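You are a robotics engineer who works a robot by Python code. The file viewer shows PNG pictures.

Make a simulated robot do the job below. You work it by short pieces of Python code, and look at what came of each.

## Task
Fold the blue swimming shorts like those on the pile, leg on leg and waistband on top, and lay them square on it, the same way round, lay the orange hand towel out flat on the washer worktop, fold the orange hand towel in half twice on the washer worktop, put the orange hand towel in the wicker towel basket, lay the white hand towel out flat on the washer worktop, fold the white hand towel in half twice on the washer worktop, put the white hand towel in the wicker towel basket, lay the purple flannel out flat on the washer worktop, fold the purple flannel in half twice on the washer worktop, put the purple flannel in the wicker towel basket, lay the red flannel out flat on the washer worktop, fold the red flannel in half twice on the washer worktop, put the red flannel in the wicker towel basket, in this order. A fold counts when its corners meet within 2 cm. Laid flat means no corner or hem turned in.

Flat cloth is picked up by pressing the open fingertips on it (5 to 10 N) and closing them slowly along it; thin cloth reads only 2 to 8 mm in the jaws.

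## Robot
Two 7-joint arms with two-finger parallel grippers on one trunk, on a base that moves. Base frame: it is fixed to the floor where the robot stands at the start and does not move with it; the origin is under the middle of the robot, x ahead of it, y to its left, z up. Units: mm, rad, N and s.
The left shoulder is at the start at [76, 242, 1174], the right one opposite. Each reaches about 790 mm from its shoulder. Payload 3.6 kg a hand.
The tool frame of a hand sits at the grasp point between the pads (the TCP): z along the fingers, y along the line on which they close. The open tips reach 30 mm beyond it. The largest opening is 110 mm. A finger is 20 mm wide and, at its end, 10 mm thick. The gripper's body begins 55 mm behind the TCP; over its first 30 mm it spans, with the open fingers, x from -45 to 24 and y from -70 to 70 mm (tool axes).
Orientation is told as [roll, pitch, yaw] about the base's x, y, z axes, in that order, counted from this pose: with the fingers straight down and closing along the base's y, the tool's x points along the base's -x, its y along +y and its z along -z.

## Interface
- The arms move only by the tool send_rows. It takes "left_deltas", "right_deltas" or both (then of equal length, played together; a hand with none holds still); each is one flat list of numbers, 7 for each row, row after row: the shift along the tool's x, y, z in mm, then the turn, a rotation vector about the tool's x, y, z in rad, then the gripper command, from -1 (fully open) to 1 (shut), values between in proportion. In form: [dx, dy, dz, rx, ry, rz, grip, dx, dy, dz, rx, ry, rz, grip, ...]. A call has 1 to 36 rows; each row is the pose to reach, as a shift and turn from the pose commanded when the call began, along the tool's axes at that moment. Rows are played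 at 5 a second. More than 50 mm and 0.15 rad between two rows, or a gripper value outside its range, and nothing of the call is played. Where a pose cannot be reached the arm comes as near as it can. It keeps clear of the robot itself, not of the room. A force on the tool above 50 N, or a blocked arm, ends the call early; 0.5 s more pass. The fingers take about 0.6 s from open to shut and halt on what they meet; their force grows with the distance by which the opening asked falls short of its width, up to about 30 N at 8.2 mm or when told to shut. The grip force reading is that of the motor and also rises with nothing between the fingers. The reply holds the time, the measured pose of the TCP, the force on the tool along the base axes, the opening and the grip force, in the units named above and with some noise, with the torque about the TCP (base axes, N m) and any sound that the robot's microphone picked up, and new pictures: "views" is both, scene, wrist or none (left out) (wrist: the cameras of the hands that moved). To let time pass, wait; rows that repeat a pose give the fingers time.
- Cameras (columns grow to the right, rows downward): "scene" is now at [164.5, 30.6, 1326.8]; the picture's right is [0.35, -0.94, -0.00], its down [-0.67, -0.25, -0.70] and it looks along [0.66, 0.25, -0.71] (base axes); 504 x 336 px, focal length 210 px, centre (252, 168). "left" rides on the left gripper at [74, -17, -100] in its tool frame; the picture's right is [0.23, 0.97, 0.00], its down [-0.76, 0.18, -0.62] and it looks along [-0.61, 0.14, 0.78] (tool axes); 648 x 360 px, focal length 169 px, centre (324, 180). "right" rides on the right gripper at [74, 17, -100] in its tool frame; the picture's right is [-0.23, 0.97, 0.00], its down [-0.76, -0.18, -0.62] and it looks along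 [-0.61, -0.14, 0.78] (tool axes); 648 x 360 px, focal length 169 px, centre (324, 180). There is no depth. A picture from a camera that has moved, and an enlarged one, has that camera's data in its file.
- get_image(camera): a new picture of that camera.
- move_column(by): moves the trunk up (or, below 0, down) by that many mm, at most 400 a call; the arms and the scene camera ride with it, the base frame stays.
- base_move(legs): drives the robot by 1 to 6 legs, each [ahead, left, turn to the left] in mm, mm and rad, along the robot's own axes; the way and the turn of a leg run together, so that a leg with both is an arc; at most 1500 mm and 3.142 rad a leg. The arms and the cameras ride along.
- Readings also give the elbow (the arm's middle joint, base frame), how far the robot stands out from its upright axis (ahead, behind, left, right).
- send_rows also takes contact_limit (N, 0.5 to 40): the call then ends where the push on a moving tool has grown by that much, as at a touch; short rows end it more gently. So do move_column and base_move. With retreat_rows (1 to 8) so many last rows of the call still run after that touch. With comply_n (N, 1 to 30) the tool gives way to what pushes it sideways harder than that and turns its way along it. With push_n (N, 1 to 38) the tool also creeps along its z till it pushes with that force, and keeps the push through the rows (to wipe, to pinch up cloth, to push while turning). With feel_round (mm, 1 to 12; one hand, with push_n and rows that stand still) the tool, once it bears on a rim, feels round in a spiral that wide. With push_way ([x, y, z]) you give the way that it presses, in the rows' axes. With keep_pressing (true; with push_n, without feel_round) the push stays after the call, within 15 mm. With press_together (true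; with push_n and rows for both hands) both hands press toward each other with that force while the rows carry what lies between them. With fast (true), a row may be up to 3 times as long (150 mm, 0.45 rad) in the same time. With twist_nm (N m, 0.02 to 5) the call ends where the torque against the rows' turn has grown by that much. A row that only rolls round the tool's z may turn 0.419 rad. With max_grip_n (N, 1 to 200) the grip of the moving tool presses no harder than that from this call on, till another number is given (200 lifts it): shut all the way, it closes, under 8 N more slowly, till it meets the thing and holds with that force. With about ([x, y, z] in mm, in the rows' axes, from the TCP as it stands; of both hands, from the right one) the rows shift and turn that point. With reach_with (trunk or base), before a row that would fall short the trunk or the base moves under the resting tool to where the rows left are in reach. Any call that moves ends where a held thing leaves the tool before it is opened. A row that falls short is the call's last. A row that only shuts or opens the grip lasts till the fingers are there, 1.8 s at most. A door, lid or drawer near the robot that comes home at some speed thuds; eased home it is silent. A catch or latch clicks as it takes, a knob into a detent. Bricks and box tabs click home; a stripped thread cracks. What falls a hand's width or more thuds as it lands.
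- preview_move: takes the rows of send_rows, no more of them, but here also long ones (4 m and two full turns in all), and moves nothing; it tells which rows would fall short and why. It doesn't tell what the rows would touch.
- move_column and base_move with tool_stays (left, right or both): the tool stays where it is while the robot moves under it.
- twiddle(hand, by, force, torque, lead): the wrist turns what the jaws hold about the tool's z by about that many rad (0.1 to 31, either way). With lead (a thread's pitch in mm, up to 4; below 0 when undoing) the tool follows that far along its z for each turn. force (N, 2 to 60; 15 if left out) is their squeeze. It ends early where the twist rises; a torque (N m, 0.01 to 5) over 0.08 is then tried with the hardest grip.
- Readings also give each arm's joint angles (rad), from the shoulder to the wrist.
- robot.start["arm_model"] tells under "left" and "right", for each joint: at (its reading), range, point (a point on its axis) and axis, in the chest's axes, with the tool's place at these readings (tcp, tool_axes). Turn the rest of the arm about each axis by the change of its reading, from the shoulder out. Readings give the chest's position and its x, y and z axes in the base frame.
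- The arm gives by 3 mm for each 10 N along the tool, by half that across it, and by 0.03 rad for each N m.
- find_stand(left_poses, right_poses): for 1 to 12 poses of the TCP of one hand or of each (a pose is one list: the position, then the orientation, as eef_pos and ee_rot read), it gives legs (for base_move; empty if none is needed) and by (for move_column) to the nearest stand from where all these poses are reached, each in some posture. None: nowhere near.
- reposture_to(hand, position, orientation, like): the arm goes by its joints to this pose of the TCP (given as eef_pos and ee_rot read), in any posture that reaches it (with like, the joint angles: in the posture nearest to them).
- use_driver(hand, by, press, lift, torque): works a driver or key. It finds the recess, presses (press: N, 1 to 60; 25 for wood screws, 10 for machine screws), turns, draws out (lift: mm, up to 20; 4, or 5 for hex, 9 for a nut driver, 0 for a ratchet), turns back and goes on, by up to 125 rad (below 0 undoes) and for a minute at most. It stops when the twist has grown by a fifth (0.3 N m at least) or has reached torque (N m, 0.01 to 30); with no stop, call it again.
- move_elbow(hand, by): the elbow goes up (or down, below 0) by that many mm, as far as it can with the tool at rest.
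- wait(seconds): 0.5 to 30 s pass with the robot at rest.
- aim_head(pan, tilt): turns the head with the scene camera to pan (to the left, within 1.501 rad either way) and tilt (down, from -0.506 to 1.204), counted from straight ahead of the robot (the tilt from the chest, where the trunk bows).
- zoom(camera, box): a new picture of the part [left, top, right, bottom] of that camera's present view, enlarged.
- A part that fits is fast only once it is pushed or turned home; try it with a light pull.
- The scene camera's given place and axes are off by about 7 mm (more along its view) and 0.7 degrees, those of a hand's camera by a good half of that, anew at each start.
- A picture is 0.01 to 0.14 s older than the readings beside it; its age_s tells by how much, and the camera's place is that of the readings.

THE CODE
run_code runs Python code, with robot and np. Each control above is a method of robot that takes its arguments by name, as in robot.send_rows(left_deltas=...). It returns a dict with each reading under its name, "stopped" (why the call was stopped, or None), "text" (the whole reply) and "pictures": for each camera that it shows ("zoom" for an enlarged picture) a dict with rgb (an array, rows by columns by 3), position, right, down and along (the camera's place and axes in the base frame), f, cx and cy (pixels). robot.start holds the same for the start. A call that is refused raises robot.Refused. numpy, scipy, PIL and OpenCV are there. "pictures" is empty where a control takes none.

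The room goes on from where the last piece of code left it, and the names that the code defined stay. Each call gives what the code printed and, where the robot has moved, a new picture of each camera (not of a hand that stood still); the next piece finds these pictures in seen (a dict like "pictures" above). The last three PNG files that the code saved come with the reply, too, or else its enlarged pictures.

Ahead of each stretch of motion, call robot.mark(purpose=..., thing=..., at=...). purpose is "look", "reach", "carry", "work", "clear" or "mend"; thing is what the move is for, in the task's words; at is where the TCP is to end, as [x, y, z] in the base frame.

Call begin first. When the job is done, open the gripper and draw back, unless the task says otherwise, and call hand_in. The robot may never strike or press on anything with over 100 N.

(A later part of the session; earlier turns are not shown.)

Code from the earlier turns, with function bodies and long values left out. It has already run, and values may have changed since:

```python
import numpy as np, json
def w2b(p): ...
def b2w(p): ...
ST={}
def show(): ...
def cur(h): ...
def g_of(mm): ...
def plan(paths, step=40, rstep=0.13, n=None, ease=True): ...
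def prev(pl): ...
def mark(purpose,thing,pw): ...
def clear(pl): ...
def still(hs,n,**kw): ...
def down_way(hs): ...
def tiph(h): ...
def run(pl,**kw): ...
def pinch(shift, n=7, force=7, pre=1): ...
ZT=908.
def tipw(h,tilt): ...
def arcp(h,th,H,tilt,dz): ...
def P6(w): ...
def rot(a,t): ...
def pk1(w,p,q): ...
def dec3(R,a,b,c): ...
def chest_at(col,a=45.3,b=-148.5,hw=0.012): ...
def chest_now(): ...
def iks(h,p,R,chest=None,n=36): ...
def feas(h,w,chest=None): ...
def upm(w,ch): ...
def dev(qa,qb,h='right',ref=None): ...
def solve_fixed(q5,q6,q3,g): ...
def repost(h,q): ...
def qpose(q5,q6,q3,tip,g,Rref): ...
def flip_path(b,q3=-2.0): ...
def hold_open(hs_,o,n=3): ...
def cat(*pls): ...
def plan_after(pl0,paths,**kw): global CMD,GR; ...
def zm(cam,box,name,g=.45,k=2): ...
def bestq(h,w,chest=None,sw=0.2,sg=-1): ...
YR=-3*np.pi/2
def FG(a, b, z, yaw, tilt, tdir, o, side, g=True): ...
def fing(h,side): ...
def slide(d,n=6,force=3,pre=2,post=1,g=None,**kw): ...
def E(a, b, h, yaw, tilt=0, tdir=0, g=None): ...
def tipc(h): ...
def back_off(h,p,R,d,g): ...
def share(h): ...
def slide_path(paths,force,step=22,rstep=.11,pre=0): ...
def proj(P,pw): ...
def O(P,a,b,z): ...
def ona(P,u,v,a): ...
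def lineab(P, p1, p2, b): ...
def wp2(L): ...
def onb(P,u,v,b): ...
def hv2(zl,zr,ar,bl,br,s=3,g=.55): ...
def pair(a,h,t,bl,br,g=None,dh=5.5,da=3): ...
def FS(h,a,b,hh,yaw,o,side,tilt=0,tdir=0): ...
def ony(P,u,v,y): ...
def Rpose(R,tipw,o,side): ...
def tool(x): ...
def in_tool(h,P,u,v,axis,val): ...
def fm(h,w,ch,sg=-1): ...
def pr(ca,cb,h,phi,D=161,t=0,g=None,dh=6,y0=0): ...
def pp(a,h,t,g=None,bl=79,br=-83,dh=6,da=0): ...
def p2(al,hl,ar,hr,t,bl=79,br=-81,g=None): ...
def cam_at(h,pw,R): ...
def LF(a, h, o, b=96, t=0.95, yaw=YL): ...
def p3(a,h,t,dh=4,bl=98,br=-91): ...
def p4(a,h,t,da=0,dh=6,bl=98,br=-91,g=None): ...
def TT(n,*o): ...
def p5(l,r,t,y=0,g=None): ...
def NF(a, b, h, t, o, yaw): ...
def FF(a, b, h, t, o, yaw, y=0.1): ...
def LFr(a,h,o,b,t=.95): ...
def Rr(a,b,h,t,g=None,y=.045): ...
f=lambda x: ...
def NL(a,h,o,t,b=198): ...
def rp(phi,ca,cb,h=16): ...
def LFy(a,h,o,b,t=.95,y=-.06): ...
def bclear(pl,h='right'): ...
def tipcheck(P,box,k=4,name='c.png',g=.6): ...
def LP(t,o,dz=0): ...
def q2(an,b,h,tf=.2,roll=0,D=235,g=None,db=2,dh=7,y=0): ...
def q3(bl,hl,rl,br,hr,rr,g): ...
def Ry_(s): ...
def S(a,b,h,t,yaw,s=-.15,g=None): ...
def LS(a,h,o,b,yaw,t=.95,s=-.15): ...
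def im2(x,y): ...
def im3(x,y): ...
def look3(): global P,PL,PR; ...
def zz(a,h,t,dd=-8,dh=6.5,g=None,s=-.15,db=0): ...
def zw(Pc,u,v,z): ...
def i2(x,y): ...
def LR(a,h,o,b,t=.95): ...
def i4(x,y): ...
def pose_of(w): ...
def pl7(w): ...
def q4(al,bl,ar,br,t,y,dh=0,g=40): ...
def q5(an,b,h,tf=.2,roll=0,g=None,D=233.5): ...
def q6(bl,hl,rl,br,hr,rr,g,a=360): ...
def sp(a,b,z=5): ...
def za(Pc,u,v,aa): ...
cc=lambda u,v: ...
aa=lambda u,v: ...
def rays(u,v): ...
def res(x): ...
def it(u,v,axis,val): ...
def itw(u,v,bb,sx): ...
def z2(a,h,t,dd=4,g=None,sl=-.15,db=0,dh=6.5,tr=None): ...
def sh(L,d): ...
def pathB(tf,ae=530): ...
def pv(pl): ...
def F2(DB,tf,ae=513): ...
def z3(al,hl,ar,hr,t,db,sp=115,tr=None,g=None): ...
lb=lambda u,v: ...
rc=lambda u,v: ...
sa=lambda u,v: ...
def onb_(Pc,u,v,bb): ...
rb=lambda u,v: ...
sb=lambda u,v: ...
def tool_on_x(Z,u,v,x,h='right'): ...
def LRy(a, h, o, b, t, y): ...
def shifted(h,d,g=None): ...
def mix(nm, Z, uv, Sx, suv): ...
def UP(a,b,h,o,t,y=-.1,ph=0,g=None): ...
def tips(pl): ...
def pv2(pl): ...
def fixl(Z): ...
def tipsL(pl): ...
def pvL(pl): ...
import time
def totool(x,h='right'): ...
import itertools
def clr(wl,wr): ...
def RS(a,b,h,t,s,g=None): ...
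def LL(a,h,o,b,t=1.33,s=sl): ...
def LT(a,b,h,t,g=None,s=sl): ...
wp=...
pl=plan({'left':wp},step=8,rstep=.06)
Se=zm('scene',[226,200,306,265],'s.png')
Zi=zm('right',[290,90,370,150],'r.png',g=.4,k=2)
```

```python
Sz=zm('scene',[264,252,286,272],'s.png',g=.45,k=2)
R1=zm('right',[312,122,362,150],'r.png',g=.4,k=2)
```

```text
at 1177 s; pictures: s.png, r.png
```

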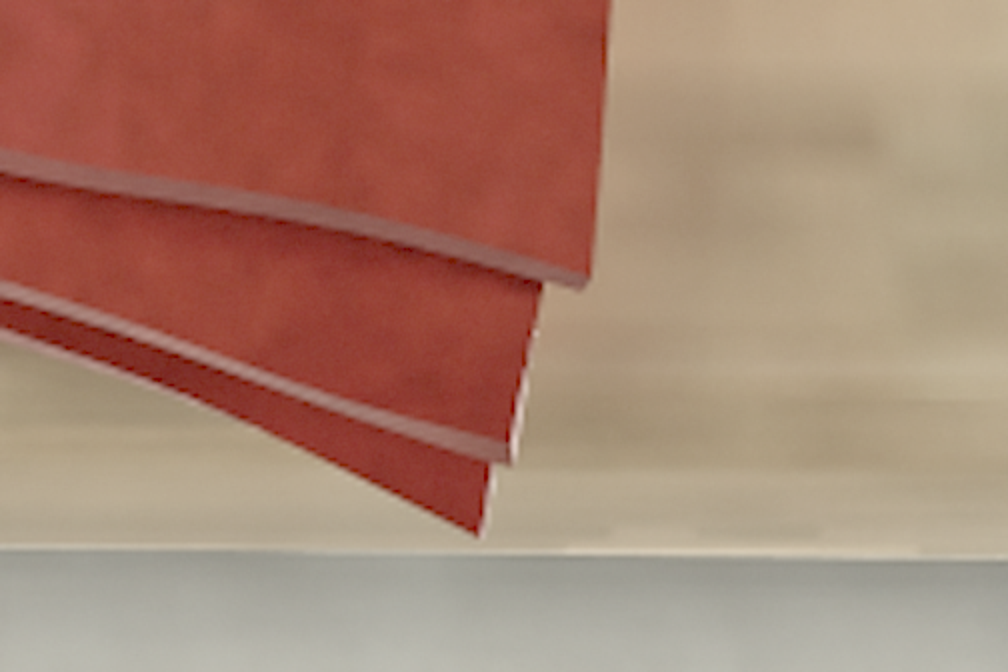

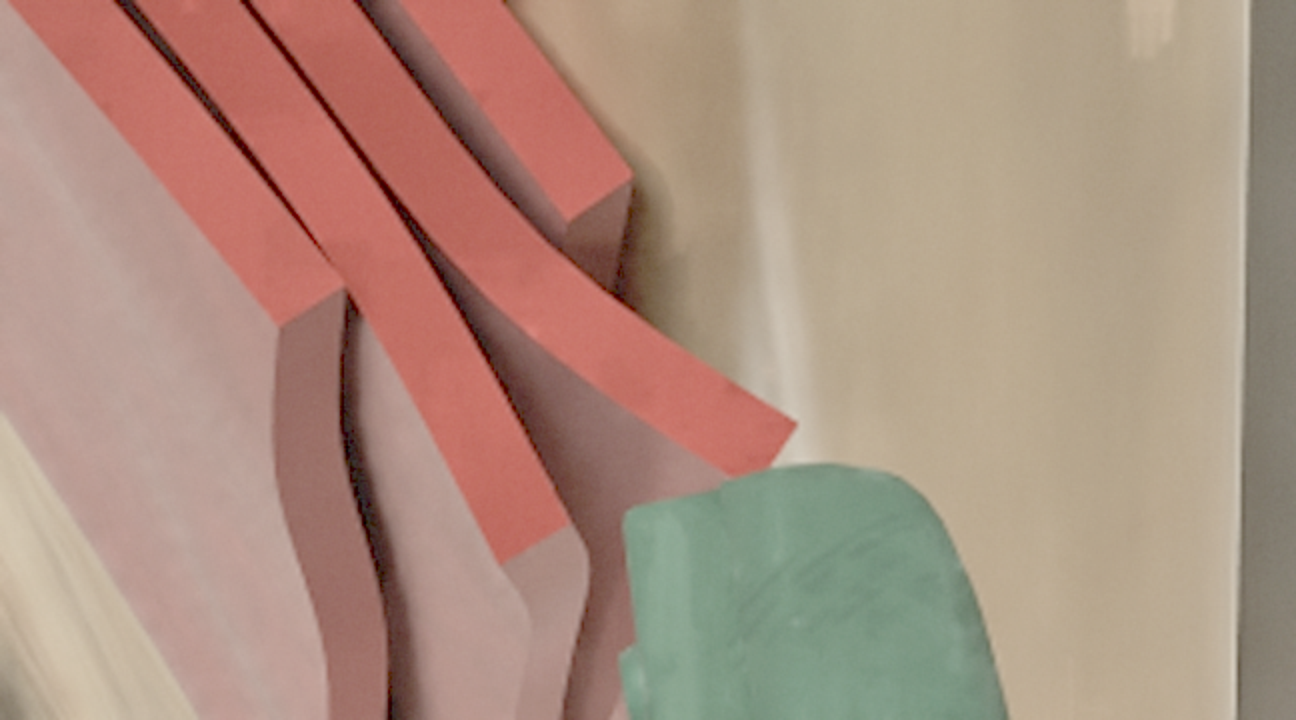

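```python
C={}
C['OU']=TT('OU',(R1,312,307),(Sz,588,282))
C['IU']=TT('IU',(R1,536,545),(Sz,514,455))
C['T']=TT('T',(R1,775,455),(Sz,482,538))
print('B',[onb_(R1,600,199,b) for b in (70,72,74,76,78)])
for n,uv in dict(OU=(312,307),IU=(536,545),T=(775,455)).items(): print(n,[onb_(R1,*uv,b) for b in (70,72,74,76,78)])
for p,q in itertools.combinations(C,2):
    d=C[p]-C[q];print(p,q,np.hypot(d[0],d[1]).round(1),np.linalg.norm(d).round(1))
print('edge',zw(Sz,500,556,-35),zw(Sz,500,470,0))
```

```text
OU [394.8  73.3  27.3] [2. 2.]
IU [380.1  81.2  24.6] [2. 2.]
T [377.5  83.4  11.3] [2.1 2.1]
B [array([390.2,  70. ,  13.6]), array([391.5,  72. ,  13. ]), array([392.8,  74. ,  12.4]), array([394.2,  76. ,  11.8]), array([395.5,  78. ,  11.2])]
OU [array([394.8,  70. ,  28.5]), array([396.2,  72. ,  28.1]), array([397.6,  74. ,  27.7]), array([399. ,  76. ,  27.2]), array([400.4,  78. ,  26.8])]
IU [array([375.7,  70. ,  27.6]), array([376.9,  72. ,  27.2]), array([378.1,  74. ,  26.7]), array([379.3,  76. ,  26.3]), array([380.4,  78. ,  25.8])]
T [array([372.1,  70. ,  15.6]), array([373.2,  72. ,  15. ]), array([374.4,  74. ,  14.4]), array([375.5,  76. ,  13.9]), array([376.6,  78. ,  13.3])]
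OU IU 16.7 16.9
OU T 20.1 25.7
IU T 3.5 13.7
edge [389.4  78.  -35. ] [385.5  81.    0. ]
at 1177 s; pictures: none, as the robot has not moved
```

```python
P4=np.array([zw(Se,*uv,21) for uv in [(165,527),(297,160),(686,240),(626,622)]]);print(P4,P4.mean(0))
c=P4.mean(0);ca,cb=c[0]-4,c[1]-6
wp=[RS(385,40,78,.95,-.35,16),RS(445,90,72,.7,-.1,4),RS(ca,cb,44,.57,0,0),RS(ca,cb,31,.55,0,0)]
pl=plan({'right':wp},step=24,rstep=.11)
tips(pl);print(pv2(pl),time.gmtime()[3:5])
```

```text
[[423.1 209.7  21. ]
 [549.7 172.9  21. ]
 [519.8  43.   21. ]
 [395.7  73.   21. ]] [472.075 124.65   21.   ]
low [340.  19.  50.] up [353.  19.  73.] 26
low [357.  27.  63.] up [369.  27.  81.] 21
low [375.  36.  71.] up [384.  36.  85.] 17
low [391.  47.  71.] up [400.  47.  82.] 14
low [408.  60.  71.] up [416.  60.  79.] 11
low [425.  73.  71.] up [430.  73.  77.] 8
low [440.  87.  71.] up [444.  87.  74.] 5
low [454. 102.  66.] up [456. 102.  68.] 3
low [466. 117.  52.] up [467. 117.  52.] 1
low [468. 119.  39.] up [468. 119.  39.] 0
low [468. 119.  31.] up [468. 119.  31.] 0
11 rows: every row is in reach | clearances {'hands': 14}
True (8, 32)
at 1177 s; pictures: scene
```

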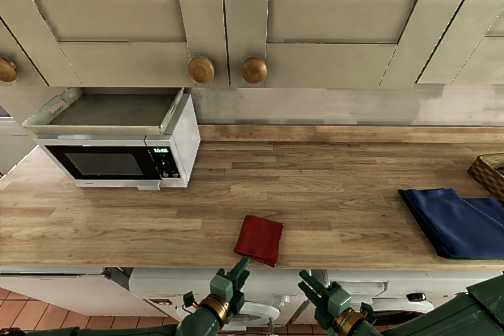

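```python
wl=[LL(345,40,36,160,1.15),LL(338,22,38,150,1.22),LL(335,5,40,144,1.28),LL(335,0,40,142,1.3)]
pl=plan({'right':wp,'left':wl},step=24,rstep=.11)
if pv(pl):
    mark('reach','red flannel',wp[-1]['p']);run(pl)
    print(tipc('right'),b2w(ST['right_ft_force']).round(1))
    run(plan({'right':[RS(ca,cb,26,.55,0,0)]},step=3),push_n=4,push_way=down_way(['right']))
    x=tipc('right');print(x,b2w(ST['right_ft_force']).round(1))
    mark('work','red flannel',RS(ca-17,cb,25,.55,0,0)['p'])
    slide_path({'right':[RS(x[0]-17,cb,x[2],.55,0,0)]},4,step=8,pre=1)
    print(tipc('right'),b2w(ST['right_ft_force']).round(1))
Zl=zm('left',[250,40,420,200],'l.png',g=.45,k=2)
Zi=zm('right',[380,10,520,120],'r.png',g=.4,k=2)
```

```text
11 rows: every row is in reach | clearances {'hands': 40}
[468.  119.1  30. ] [ 1.1 -0.7  0.8]
[468.1 118.8  23.4] [1.3 0.1 3.5]
5 rows: every row is in reach
[452.7 119.3  23.6] [ 2.4 -0.3  3.6]
at 1182 s; pictures: scene, right, left, l.png, r.png
```

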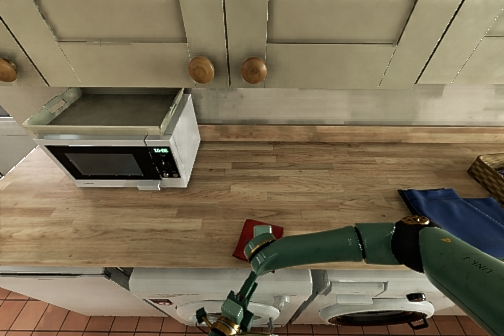

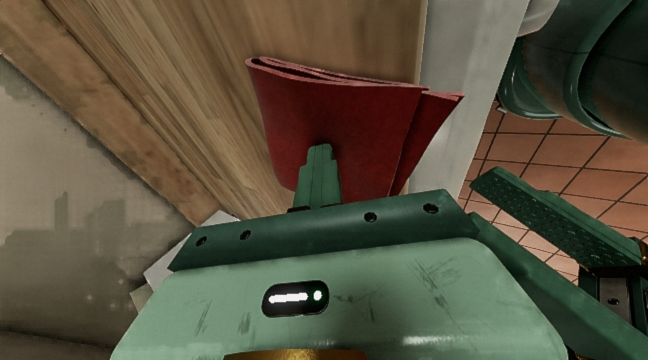

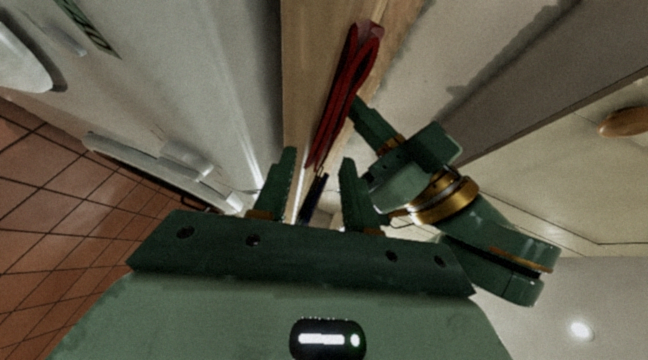

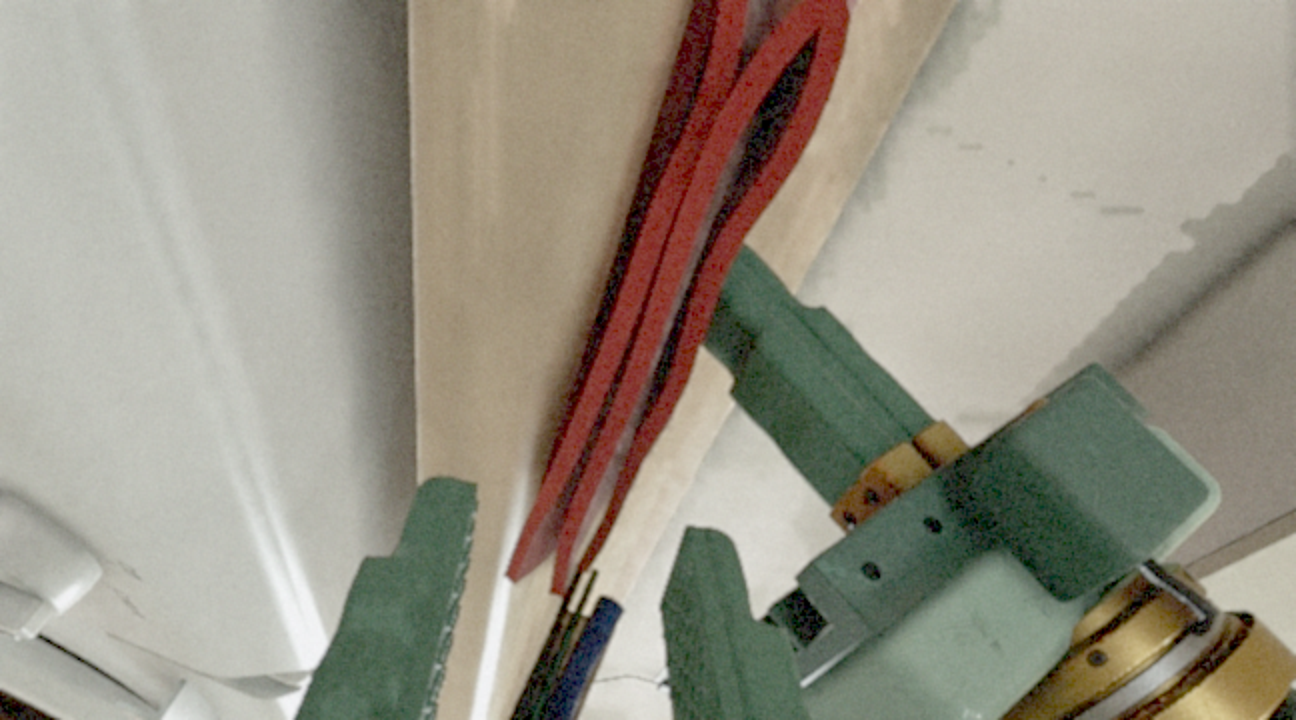

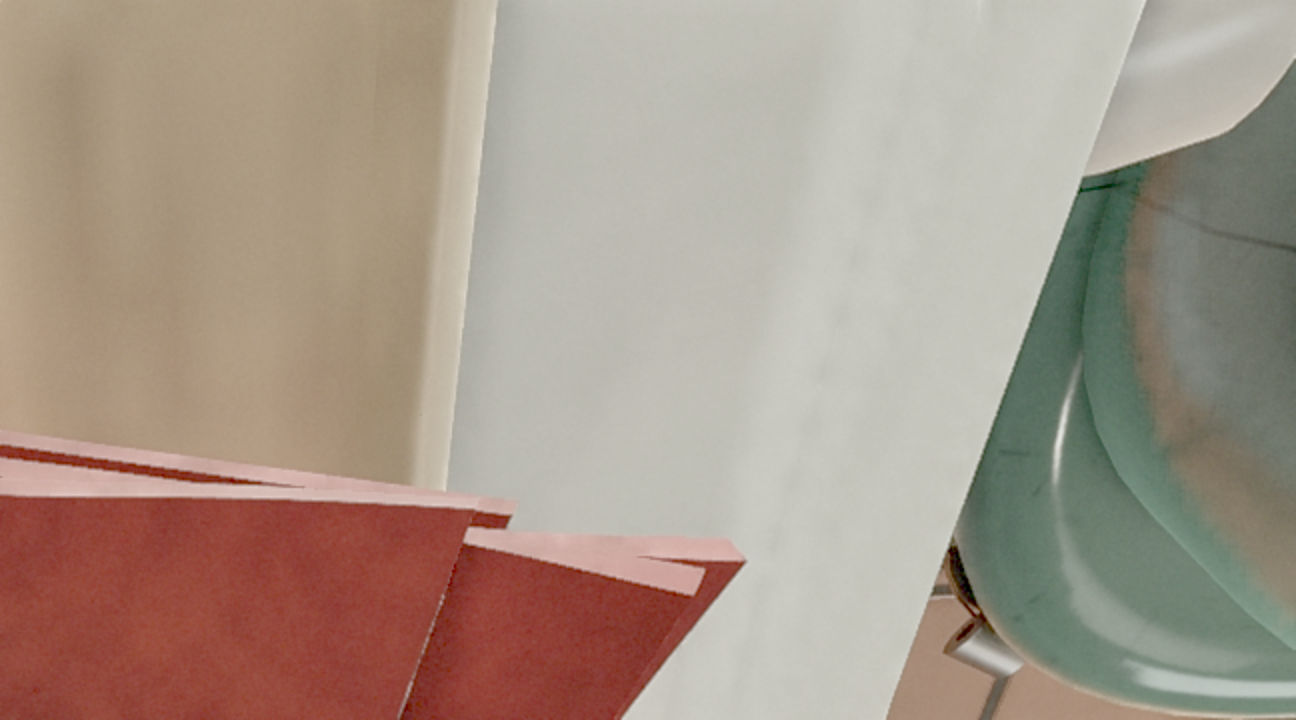

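```python
Rtop=Zi
wp=[RS(452.7,119,46,.58,0,4),RS(425,96,68,.8,-.12,18),RS(368,66,56,1.05,-.27,36),LS(336,-8,48,62,YR,1.27,-.33)]
pl=plan({'right':wp},step=22,rstep=.1)
tips(pl)
if pv2(pl):
    mark('reach','red flannel',LS(372,8,10,86,YR,1.35,-.3)['p']);run(pl)
Zi=zm('right',[280,90,380,170],'r.png',g=.4,k=2)
Se=zm('scene',[228,210,300,285],'s.png')
Sz=zm('scene',[262,256,286,278],'s2.png')
```

```text
low [452. 119.  38.] up [454. 119.  39.] 2
low [448. 117.  51.] up [454. 117.  55.] 7
low [435. 108.  59.] up [445. 108.  67.] 12
low [419.  96.  62.] up [432.  96.  74.] 18
low [403.  86.  59.] up [417.  86.  77.] 23
low [383.  76.  53.] up [400.  76.  76.] 28
low [366.  68.  45.] up [383.  68.  73.] 34
low [353.  64.  34.] up [371.  64.  68.] 38
low [343.  62.  16.] up [360.  62.  56.] 43
low [338.  62.   0.] up [353.  62.  44.] 46
low [336.  62.  -8.] up [350.  62.  38.] 48
11 rows: every row is in reach | clearances {'hands': 40}
at 1184 s; pictures: scene, right, r.png, s.png, s2.png
```

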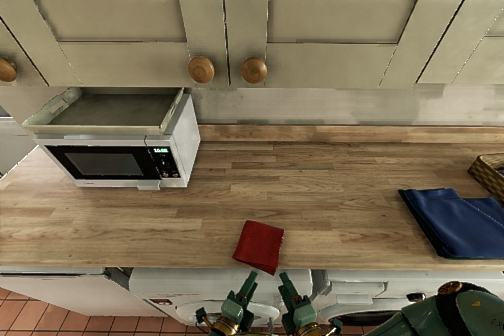

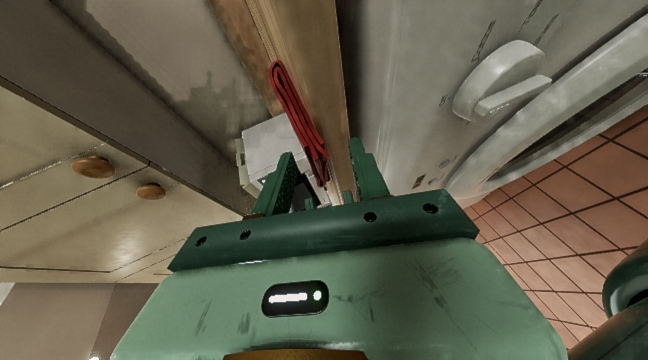

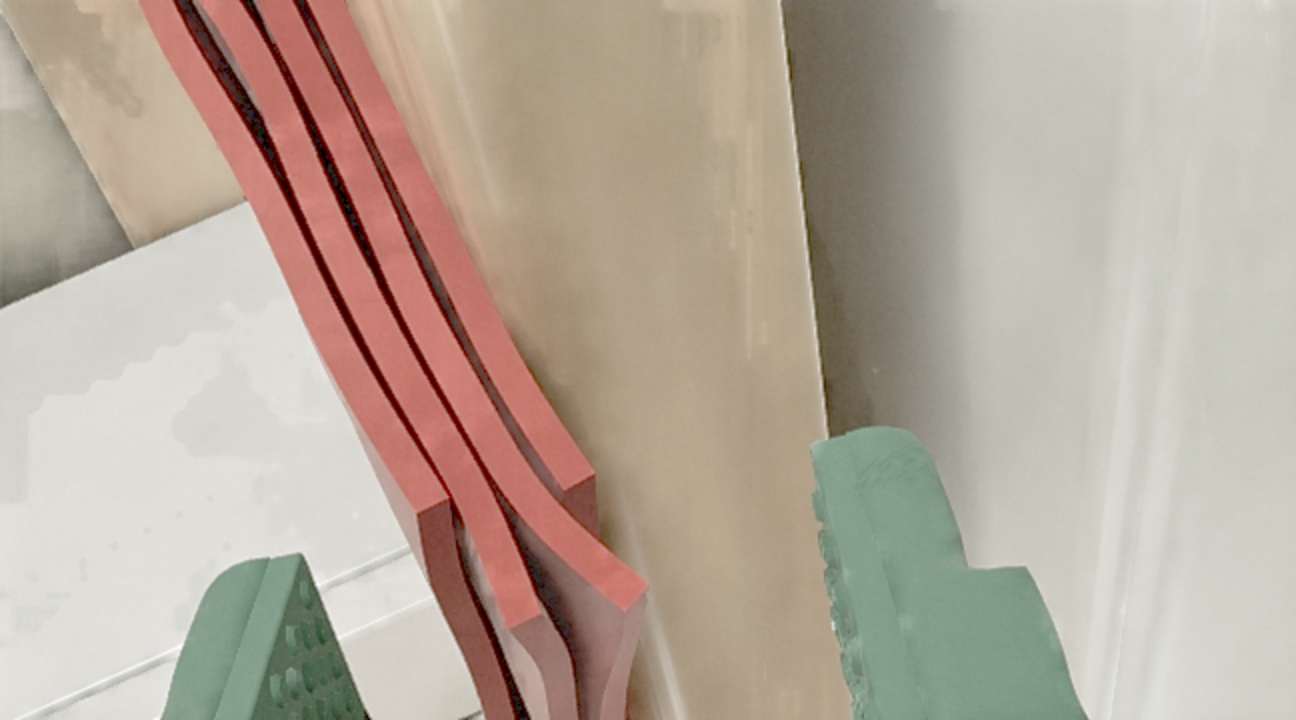

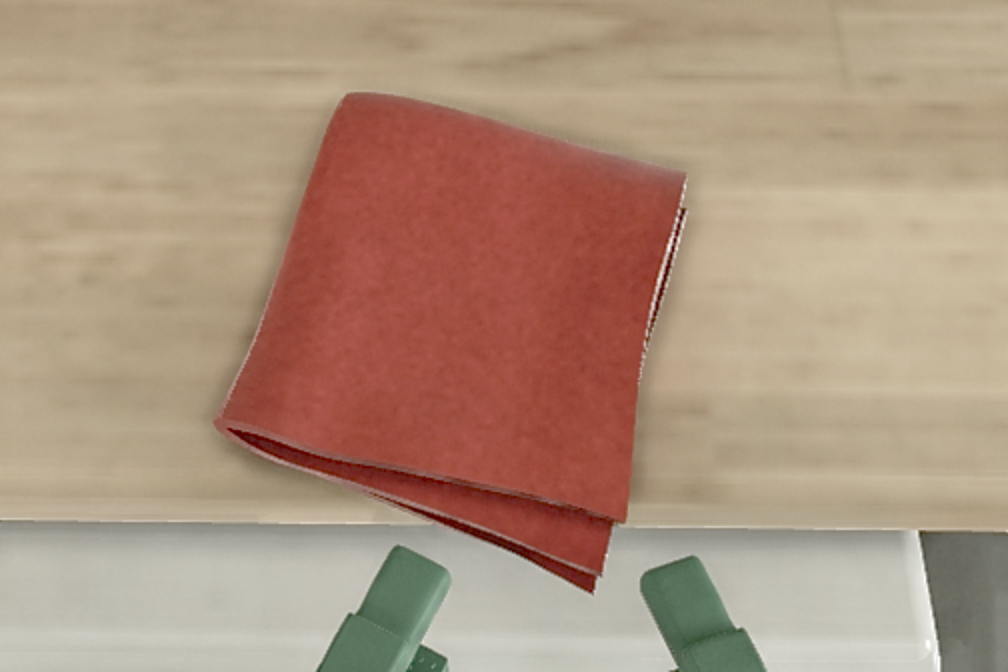

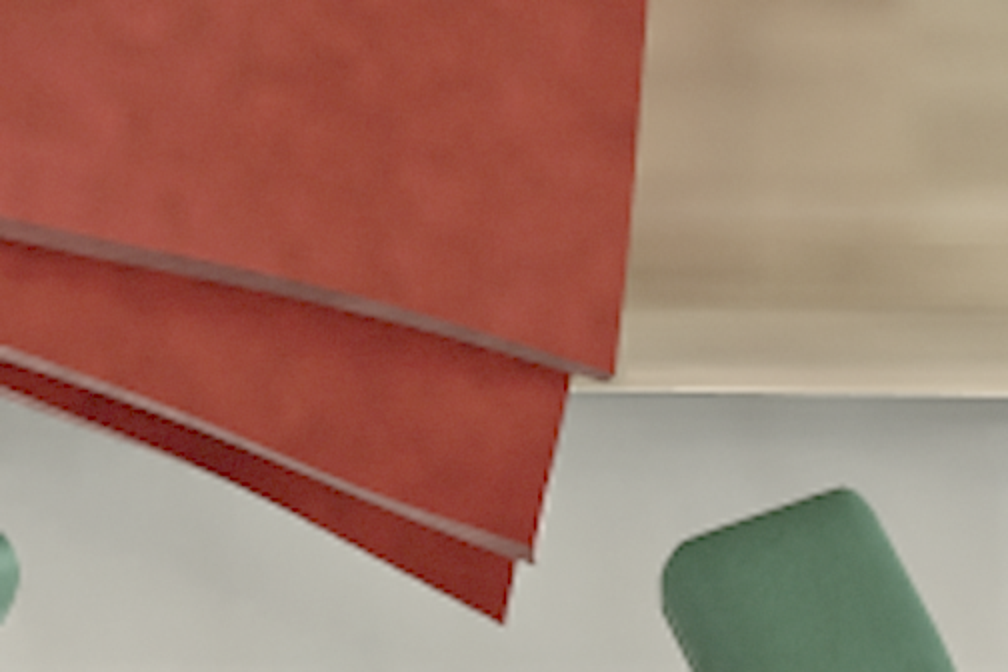

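```python
C={}
C['OU']=TT('OU',(Zi,433,505),(Sz,612,378))
C['IU']=TT('IU',(Zi,526,622),(Sz,533,558))
C['T']=TT('T',(Zi,637,597),(Sz,503,622))
print('B',[onb_(Zi,579,483,b) for b in (72,74,76,78,80)])
# B's height follows from the layer spacing under OU
for bb in (74,76,78):
    C['B']=onb_(Zi,579,483,bb)
    print(bb,{p+q:(np.hypot(*(C[p]-C[q])[:2]).round(1).item(),np.linalg.norm(C[p]-C[q]).round(1).item()) for p,q in itertools.combinations(C,2)})
for uv,h in [((433,517),15),((480,535),15),((520,553),12),((430,477),22),((480,487),22),((530,500),22)]: print(uv,zw(Se,*uv,h))
```

```text
OU [372.8  74.5  23.9] [2.2 2.2]
IU [358.   83.   19.8] [2.2 2.2]
T [356.3  85.1   6.9] [2.2 2.2]
B [array([366.7,  72. ,   8.6]), array([368.8,  74. ,   8.3]), array([370.8,  76. ,   8. ]), array([372.8,  78. ,   7.7]), array([374.8,  80. ,   7.4])]
74 {'OUIU': (17.1, 17.6), 'OUT': (19.6, 25.9), 'OUB': (4.0, 16.1), 'IUT': (2.7, 13.2), 'IUB': (14.1, 18.2), 'TB': (16.7, 16.8)}
76 {'OUIU': (17.1, 17.6), 'OUT': (19.6, 25.9), 'OUB': (2.5, 16.1), 'IUT': (2.7, 13.2), 'IUB': (14.6, 18.8), 'TB': (17.1, 17.2)}
78 {'OUIU': (17.1, 17.6), 'OUT': (19.6, 25.9), 'OUB': (3.5, 16.6), 'IUT': (2.7, 13.2), 'IUB': (15.7, 19.8), 'TB': (18.0, 18.0)}
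(433, 517) [375.7 138.8  15. ]
(480, 535) [370.1 123.3  15. ]
(520, 553) [365.5 110.2  12. ]
(430, 477) [386.  139.8  22. ]
(480, 487) [382.9 123.2  22. ]
(530, 500) [378.7 106.8  22. ]
at 1184 s; pictures: none, as the robot has not moved
```

```python
def proj(Pc,xw):
    d=w2b(np.array(xw,float)+[0,0,ZT])-np.array(Pc['position'])
    return (Pc['cx']+Pc['f']*d@np.array(Pc['right'])/(d@np.array(Pc['along']))).round(1),(Pc['cy']+Pc['f']*d@np.array(Pc['down'])/(d@np.array(Pc['along']))).round(1)
for h,sg,obs in (('left',1,(426,556)),('right',-1,(669,563))):
    p,R=cur(h);o=ST[h+'_opening']
    for dy in (0,6):
        x=b2w(p+R@np.array([0,sg*(o/2+dy),30.]))-[0,0,ZT]
        print(h,dy,x.round(1),proj(Se,x),'scene',zw(Se,*obs,x[2]-(2 if h=='left' else 4)))
Zl=zm('left',[270,90,370,190],'l.png',g=.45,k=2)
```

```text
left 0 [344.9 141.9  37.2] (np.float64(425.3), np.float64(595.0)) scene [357.1 141.5  35.2]
left 6 [346.5 141.9  43. ] (np.float64(425.5), np.float64(583.4)) scene [355.2 141.6  41. ]
right 0 [348.1  61.3  37.6] (np.float64(682.5), np.float64(584.6)) scene [355.7  64.3  33.6]
right 6 [349.9  61.3  43.3] (np.float64(683.9), np.float64(572.4)) scene [353.9  65.1  39.3]
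at 1184 s; pictures: l.png
```

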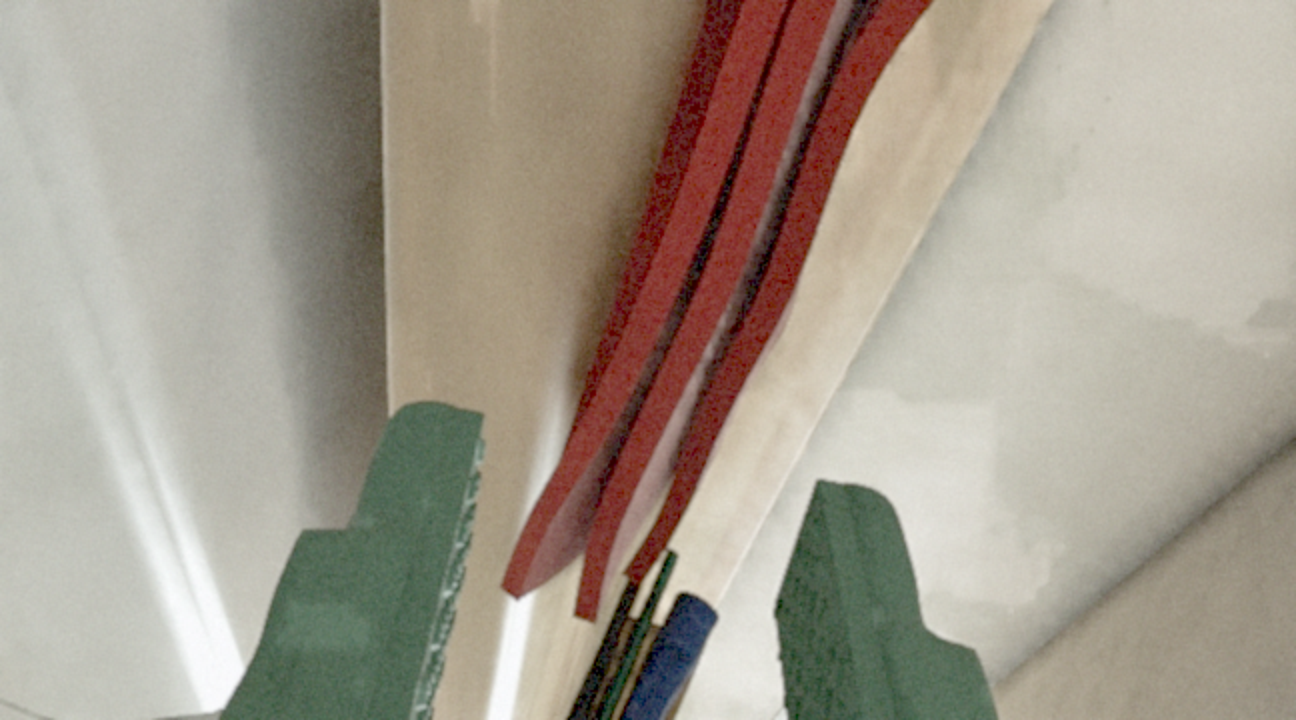

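```python
sl=-.4
wp=[LL(350,-3,38,128,1.32,-.45),LL(367,-2,36,118,1.35,sl),LL(368.5,6,20,117,1.37,sl)]
pl=plan({'left':wp},step=9,rstep=.08)
tipsL(pl)
if pvL(pl):
    mark('reach','red flannel',LL(368.5,8,5,117,1.37,sl)['p']);run(pl)
print(b2w(ST['left_ft_force']).round(1))
Zl=zm('left',[280,120,370,200],'l.png',g=.4,k=2)
Zi=zm('right',[290,140,360,200],'r.png',g=.35,k=2)
Se=zm('scene',[240,250,290,285],'s.png')
```

```text
low [338. 139.  -1.] up [348. 139.  37.] 40
low [343. 133.  -2.] up [353. 133.  35.] 39
low [349. 129.  -3.] up [359. 129.  34.] 38
low [357. 124.  -3.] up [366. 124.  34.] 37
low [365. 120.  -2.] up [373. 120.  33.] 37
low [367. 118.  -2.] up [375. 118.  33.] 36
low [369. 117.   6.] up [372. 117.  26.] 20
7 rows: every row is in reach | clearances {'hands': 26}
[ 0.4 -0.1  0.2]
at 1186 s; pictures: scene, left, l.png, r.png, s.png
```

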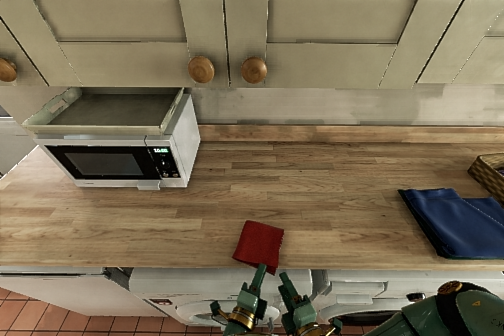

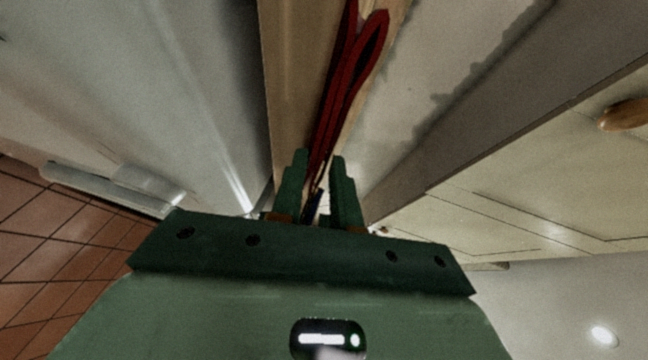

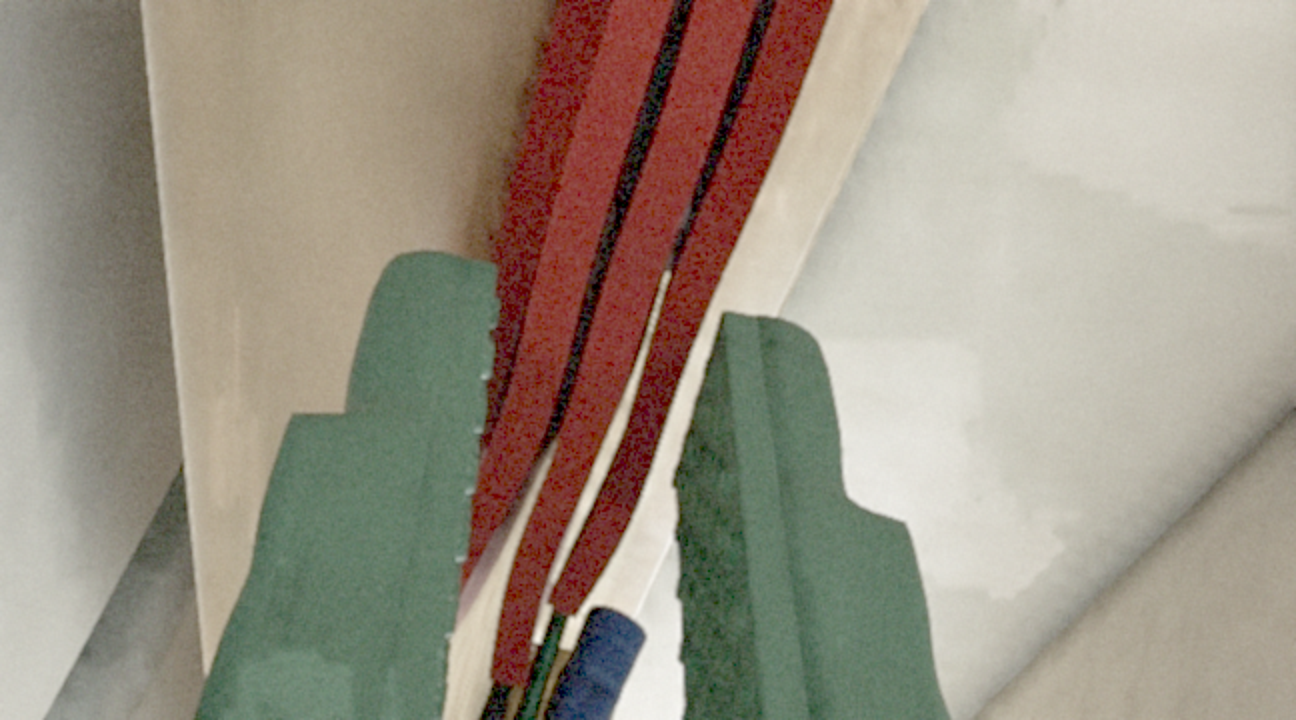

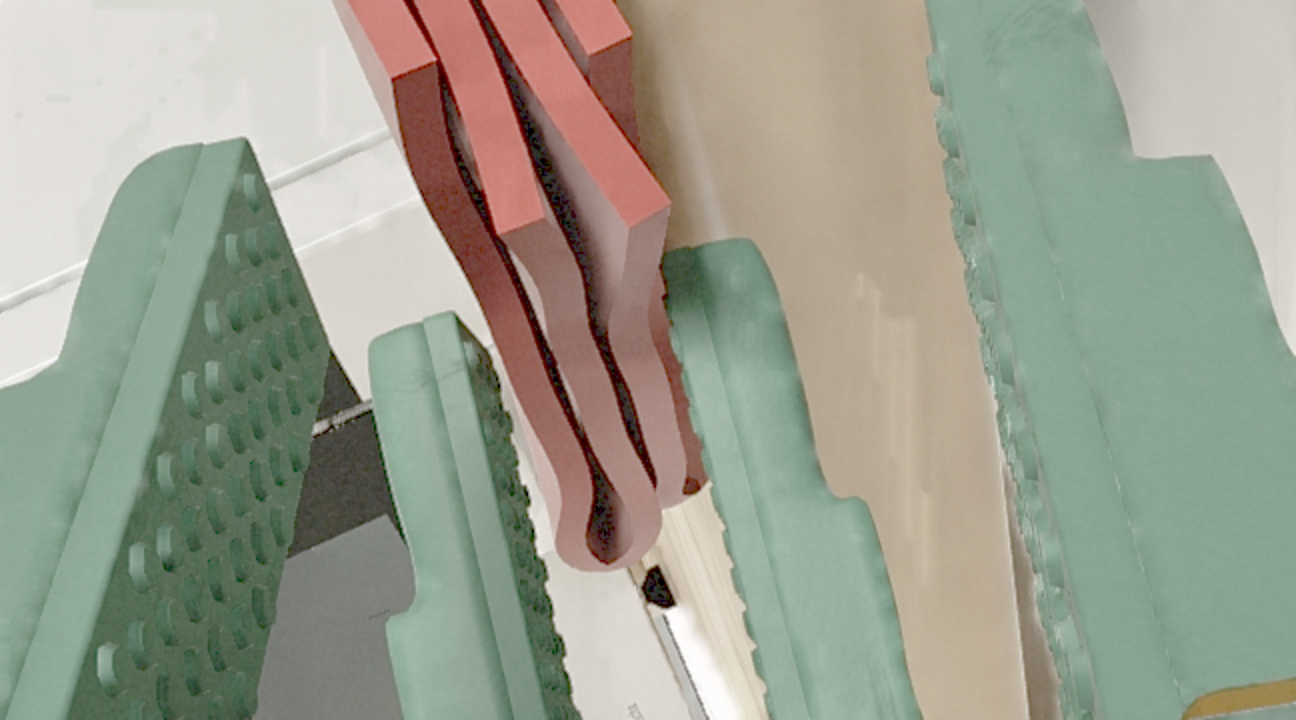

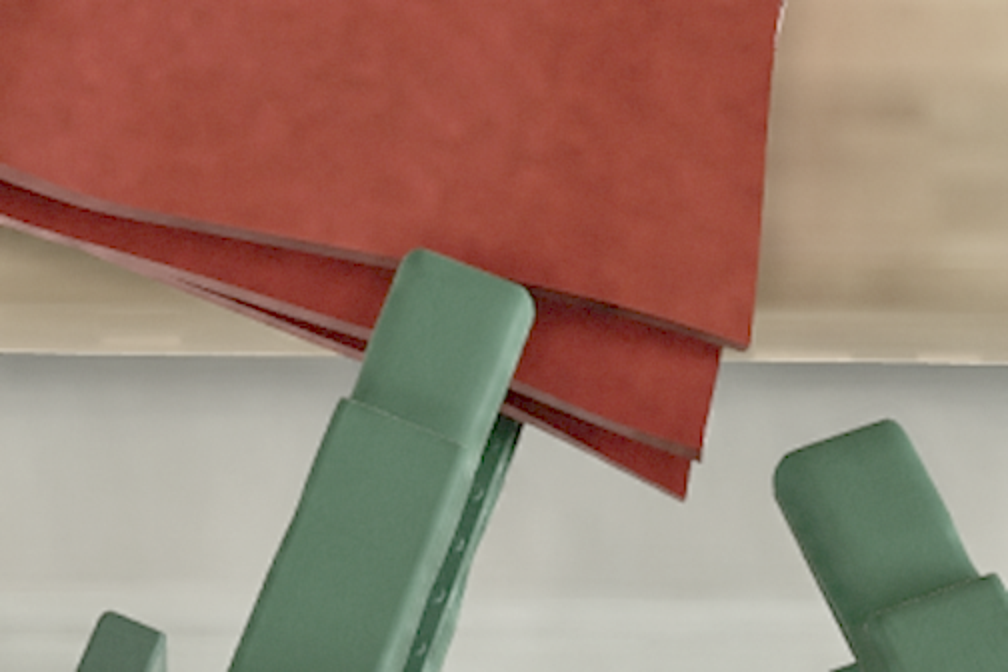

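```python
wp=[LL(367.7,8.5,12,117.3,1.37,sl),LL(367.7,9.5,5,117.3,1.37,sl)]
wp[-1]['g']=g_of(0)
pl=plan({'left':wp},step=2,rstep=.08)
pl['left']+=[pl['left'][-1]]
if pvL(pl): run(pl)
print(ST['left_opening'],ST['left_finger_force'],tipc('left'))
if ST['left_opening']>2:
    wp=[LT(351,117.3,15,1.37,None,sl)]
    pl=plan({'left':wp},step=5,rstep=.08)
    if pvL(pl):
        mark('work','red flannel',wp[-1]['p']);run(pl)
print(ST['left_opening'],ST['left_finger_force'],tipc('left'))
Zl=zm('left',[280,120,370,200],'l.png',g=.4,k=2)
Zi=zm('right',[280,120,380,210],'r.png',g=.35,k=2)
Se=zm('scene',[228,225,300,290],'s.png')
```

```text
5 rows: every row is in reach | clearances {'hands': 26}
4.4 29.9 [367.6 116.8  11.3]
5 rows: every row is in reach | clearances {'hands': 22}
4.4 30.4 [350.8 116.9  14.5]
at 1189 s; pictures: scene, left, l.png, r.png, s.png
```

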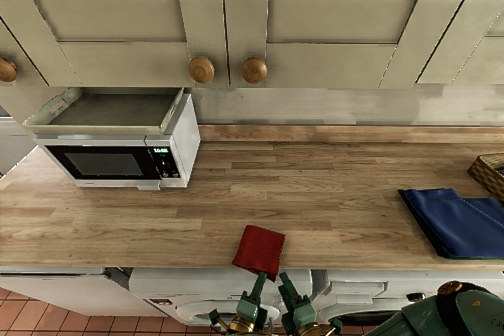

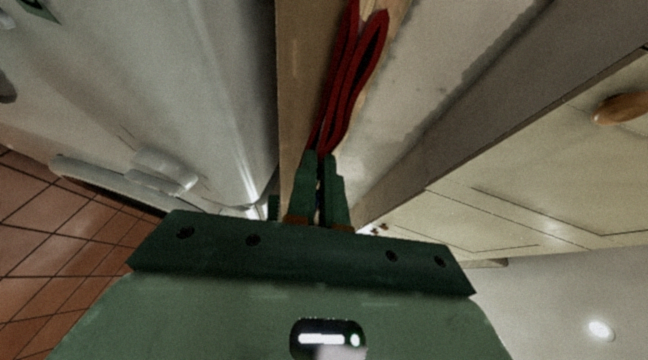

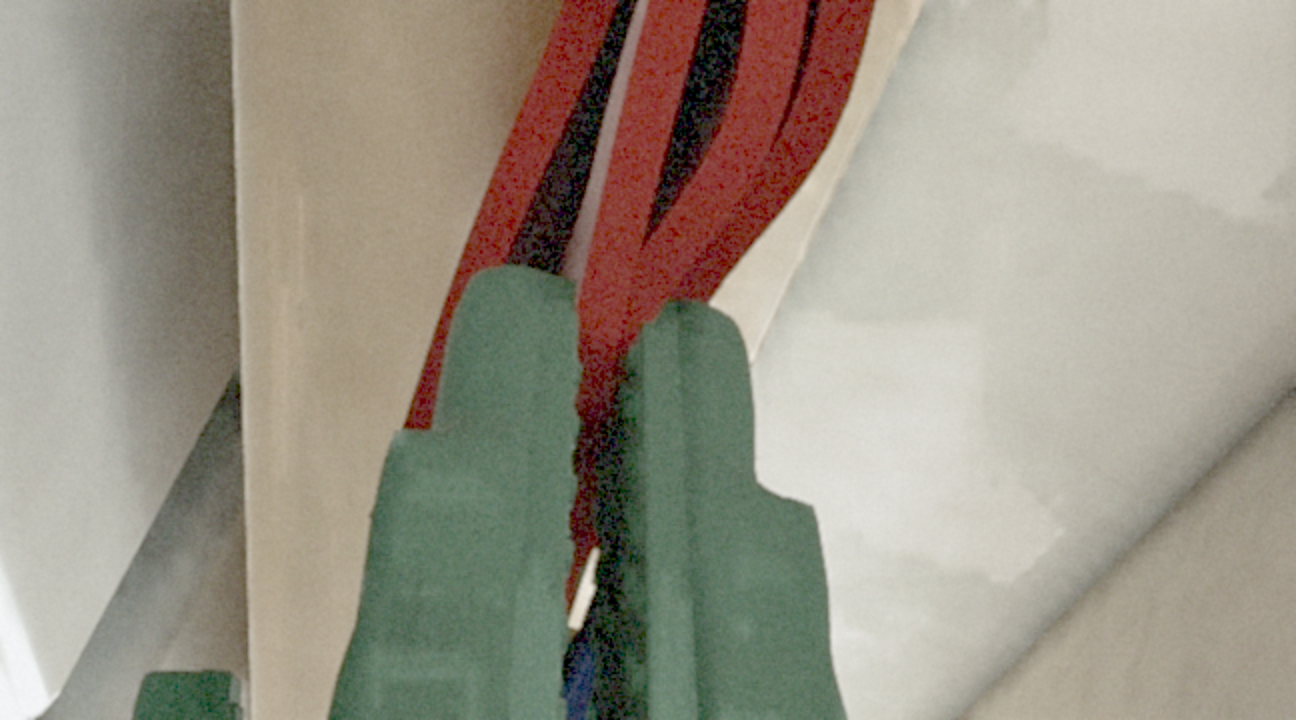

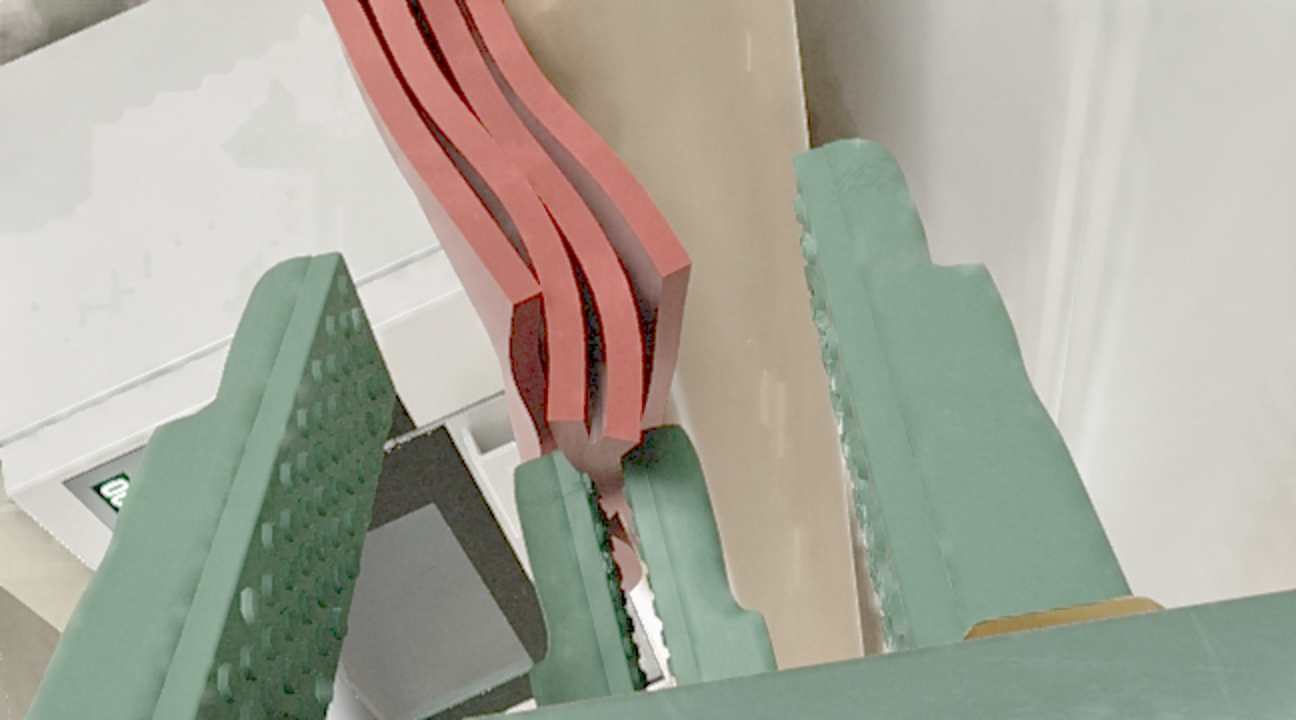

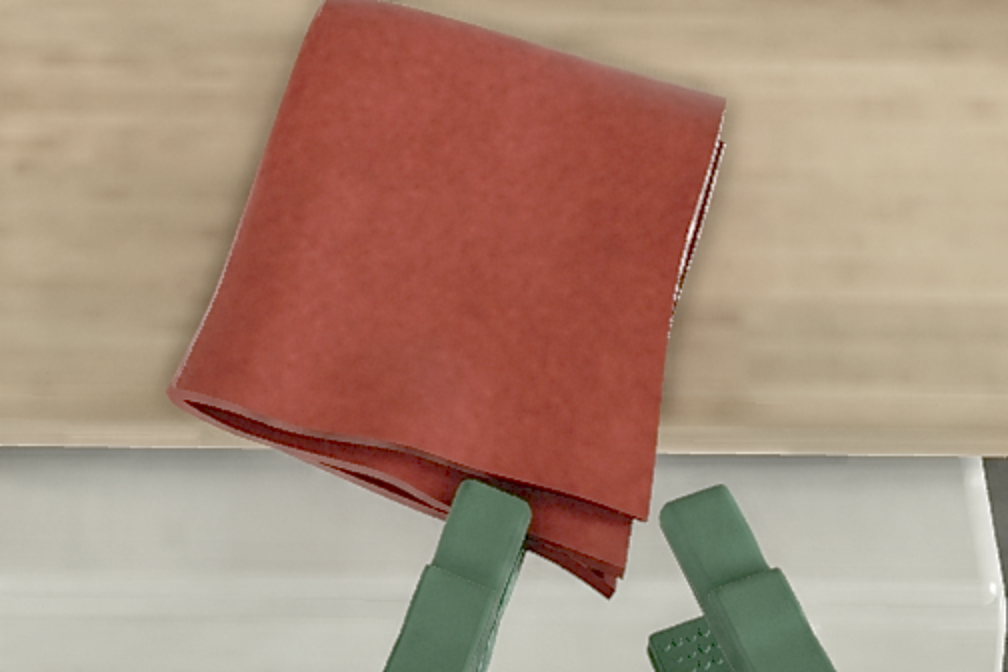

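```python
TT('OU',(Zi,527,299),(Se,646,521))
TT('IU',(Zi,567,420),(Se,622,578))
TT('T',(Zi,622,440),(Se,610,599))
print('B',[onb_(Zi,677,272,b) for b in (72,74,76,78,80)])
for br in (88,92,96):
  for s_ in (-.3,-.4,-.5):
    print(br,s_,[clr(LT(a_,b_,15,1.37,None,l_),LS(375,6,24,br,YR,1.35,s_)) for a_,b_,l_ in ((351,117,-.4),(361,112,-.4),(361,112,-.55))])
```

```text
OU [354.5  75.4  21. ] [2.1 2.1]
IU [340.1  83.1  22.7] [2.7 2.7]
T [336.2  86.4  17.6] [2.6 2.6]
B [array([348.1,  72. ,   4.2]), array([349.8,  74. ,   3.9]), array([351.5,  76. ,   3.5]), array([353.2,  78. ,   3.1]), array([354.9,  80. ,   2.7])]
88 -0.3 [np.float64(0.5), np.float64(-9.1), np.float64(5.1)]
88 -0.4 [np.float64(9.9), np.float64(1.0), np.float64(15.8)]
88 -0.5 [np.float64(20.1), np.float64(11.6), np.float64(18.1)]
92 -0.3 [np.float64(-2.6), np.float64(-12.5), np.float64(1.3)]
92 -0.4 [np.float64(6.5), np.float64(-2.7), np.float64(11.9)]
92 -0.5 [np.float64(16.6), np.float64(7.9), np.float64(14.6)]
96 -0.3 [np.float64(-5.5), np.float64(-15.7), np.float64(-2.4)]
96 -0.4 [np.float64(3.2), np.float64(-6.3), np.float64(8.1)]
96 -0.5 [np.float64(13.1), np.float64(4.2), np.float64(11.3)]
at 1189 s; pictures: none, as the robot has not moved
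```

```python
sr=-.5
def RL(a,h,o,b,t=1.35,s=None): return LS(a,h,o,b,YR,t,sr if s is None else s)
wp=[RL(349,-11,48,77,1.3,-.45),RL(373,-11,48,93,1.35),RL(372.5,-2,38,93,1.37),RL(371.5,4,24,93,1.38)]
pl=plan({'right':wp},step=8,rstep=.08)
tips(pl)
if pv2(pl):
    mark('reach','red flannel',wp[-1]['p']);run(pl)
show()
Zi=zm('right',[285,115,365,195],'r.png',g=.35,k=2)
Se=zm('scene',[240,250,296,290],'s.png')
```

```text
low [339.  66.  -9.] up [353.  66.  37.] 48
low [344.  71. -10.] up [357.  71.  36.] 48
low [349.  77. -11.] up [362.  77.  35.] 48
low [356.  82. -11.] up [368.  82.  35.] 48
low [363.  87. -11.] up [375.  87.  35.] 48
low [370.  91. -11.] up [381.  91.  35.] 48
low [373.  93. -11.] up [384.  93.  36.] 48
low [372.  93.  -1.] up [380.  93.  34.] 36
low [372.  93.   4.] up [376.  93.  28.] 24
9 rows: every row is in reach | clearances {'hands': 14}
t 1191.0 stopped None base [4.69850e+01 1.49909e+02 1.00000e-03] chest [  55.  150. 1425.] pitch 0.017 travel [-539.0, 224.0]
left [323.  128.9 927.9] z [ 0.9  -0.39 -0.19] y [0.2  0.   0.98] F [ 0.2 -0.4  0.6] open 4.4 gf 30.0 elb [ 123.  444. 1120.] q [0.176, 0.264, -1.562, 1.353, -1.112, -1.223, 0.859]
right [346.3  77.9 928. ] z [ 0.86  0.48 -0.17] y [-0.19 -0.   -0.98] F [ 1.4 -0.3 -0.1] open 24.1 gf 0.1 elb [ 234. -197. 1177.] q [0.646, 0.421, -2.211, 1.475, -0.709, -1.587, 1.299]
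at 1191 s; pictures: scene, right, r.png, s.png
```

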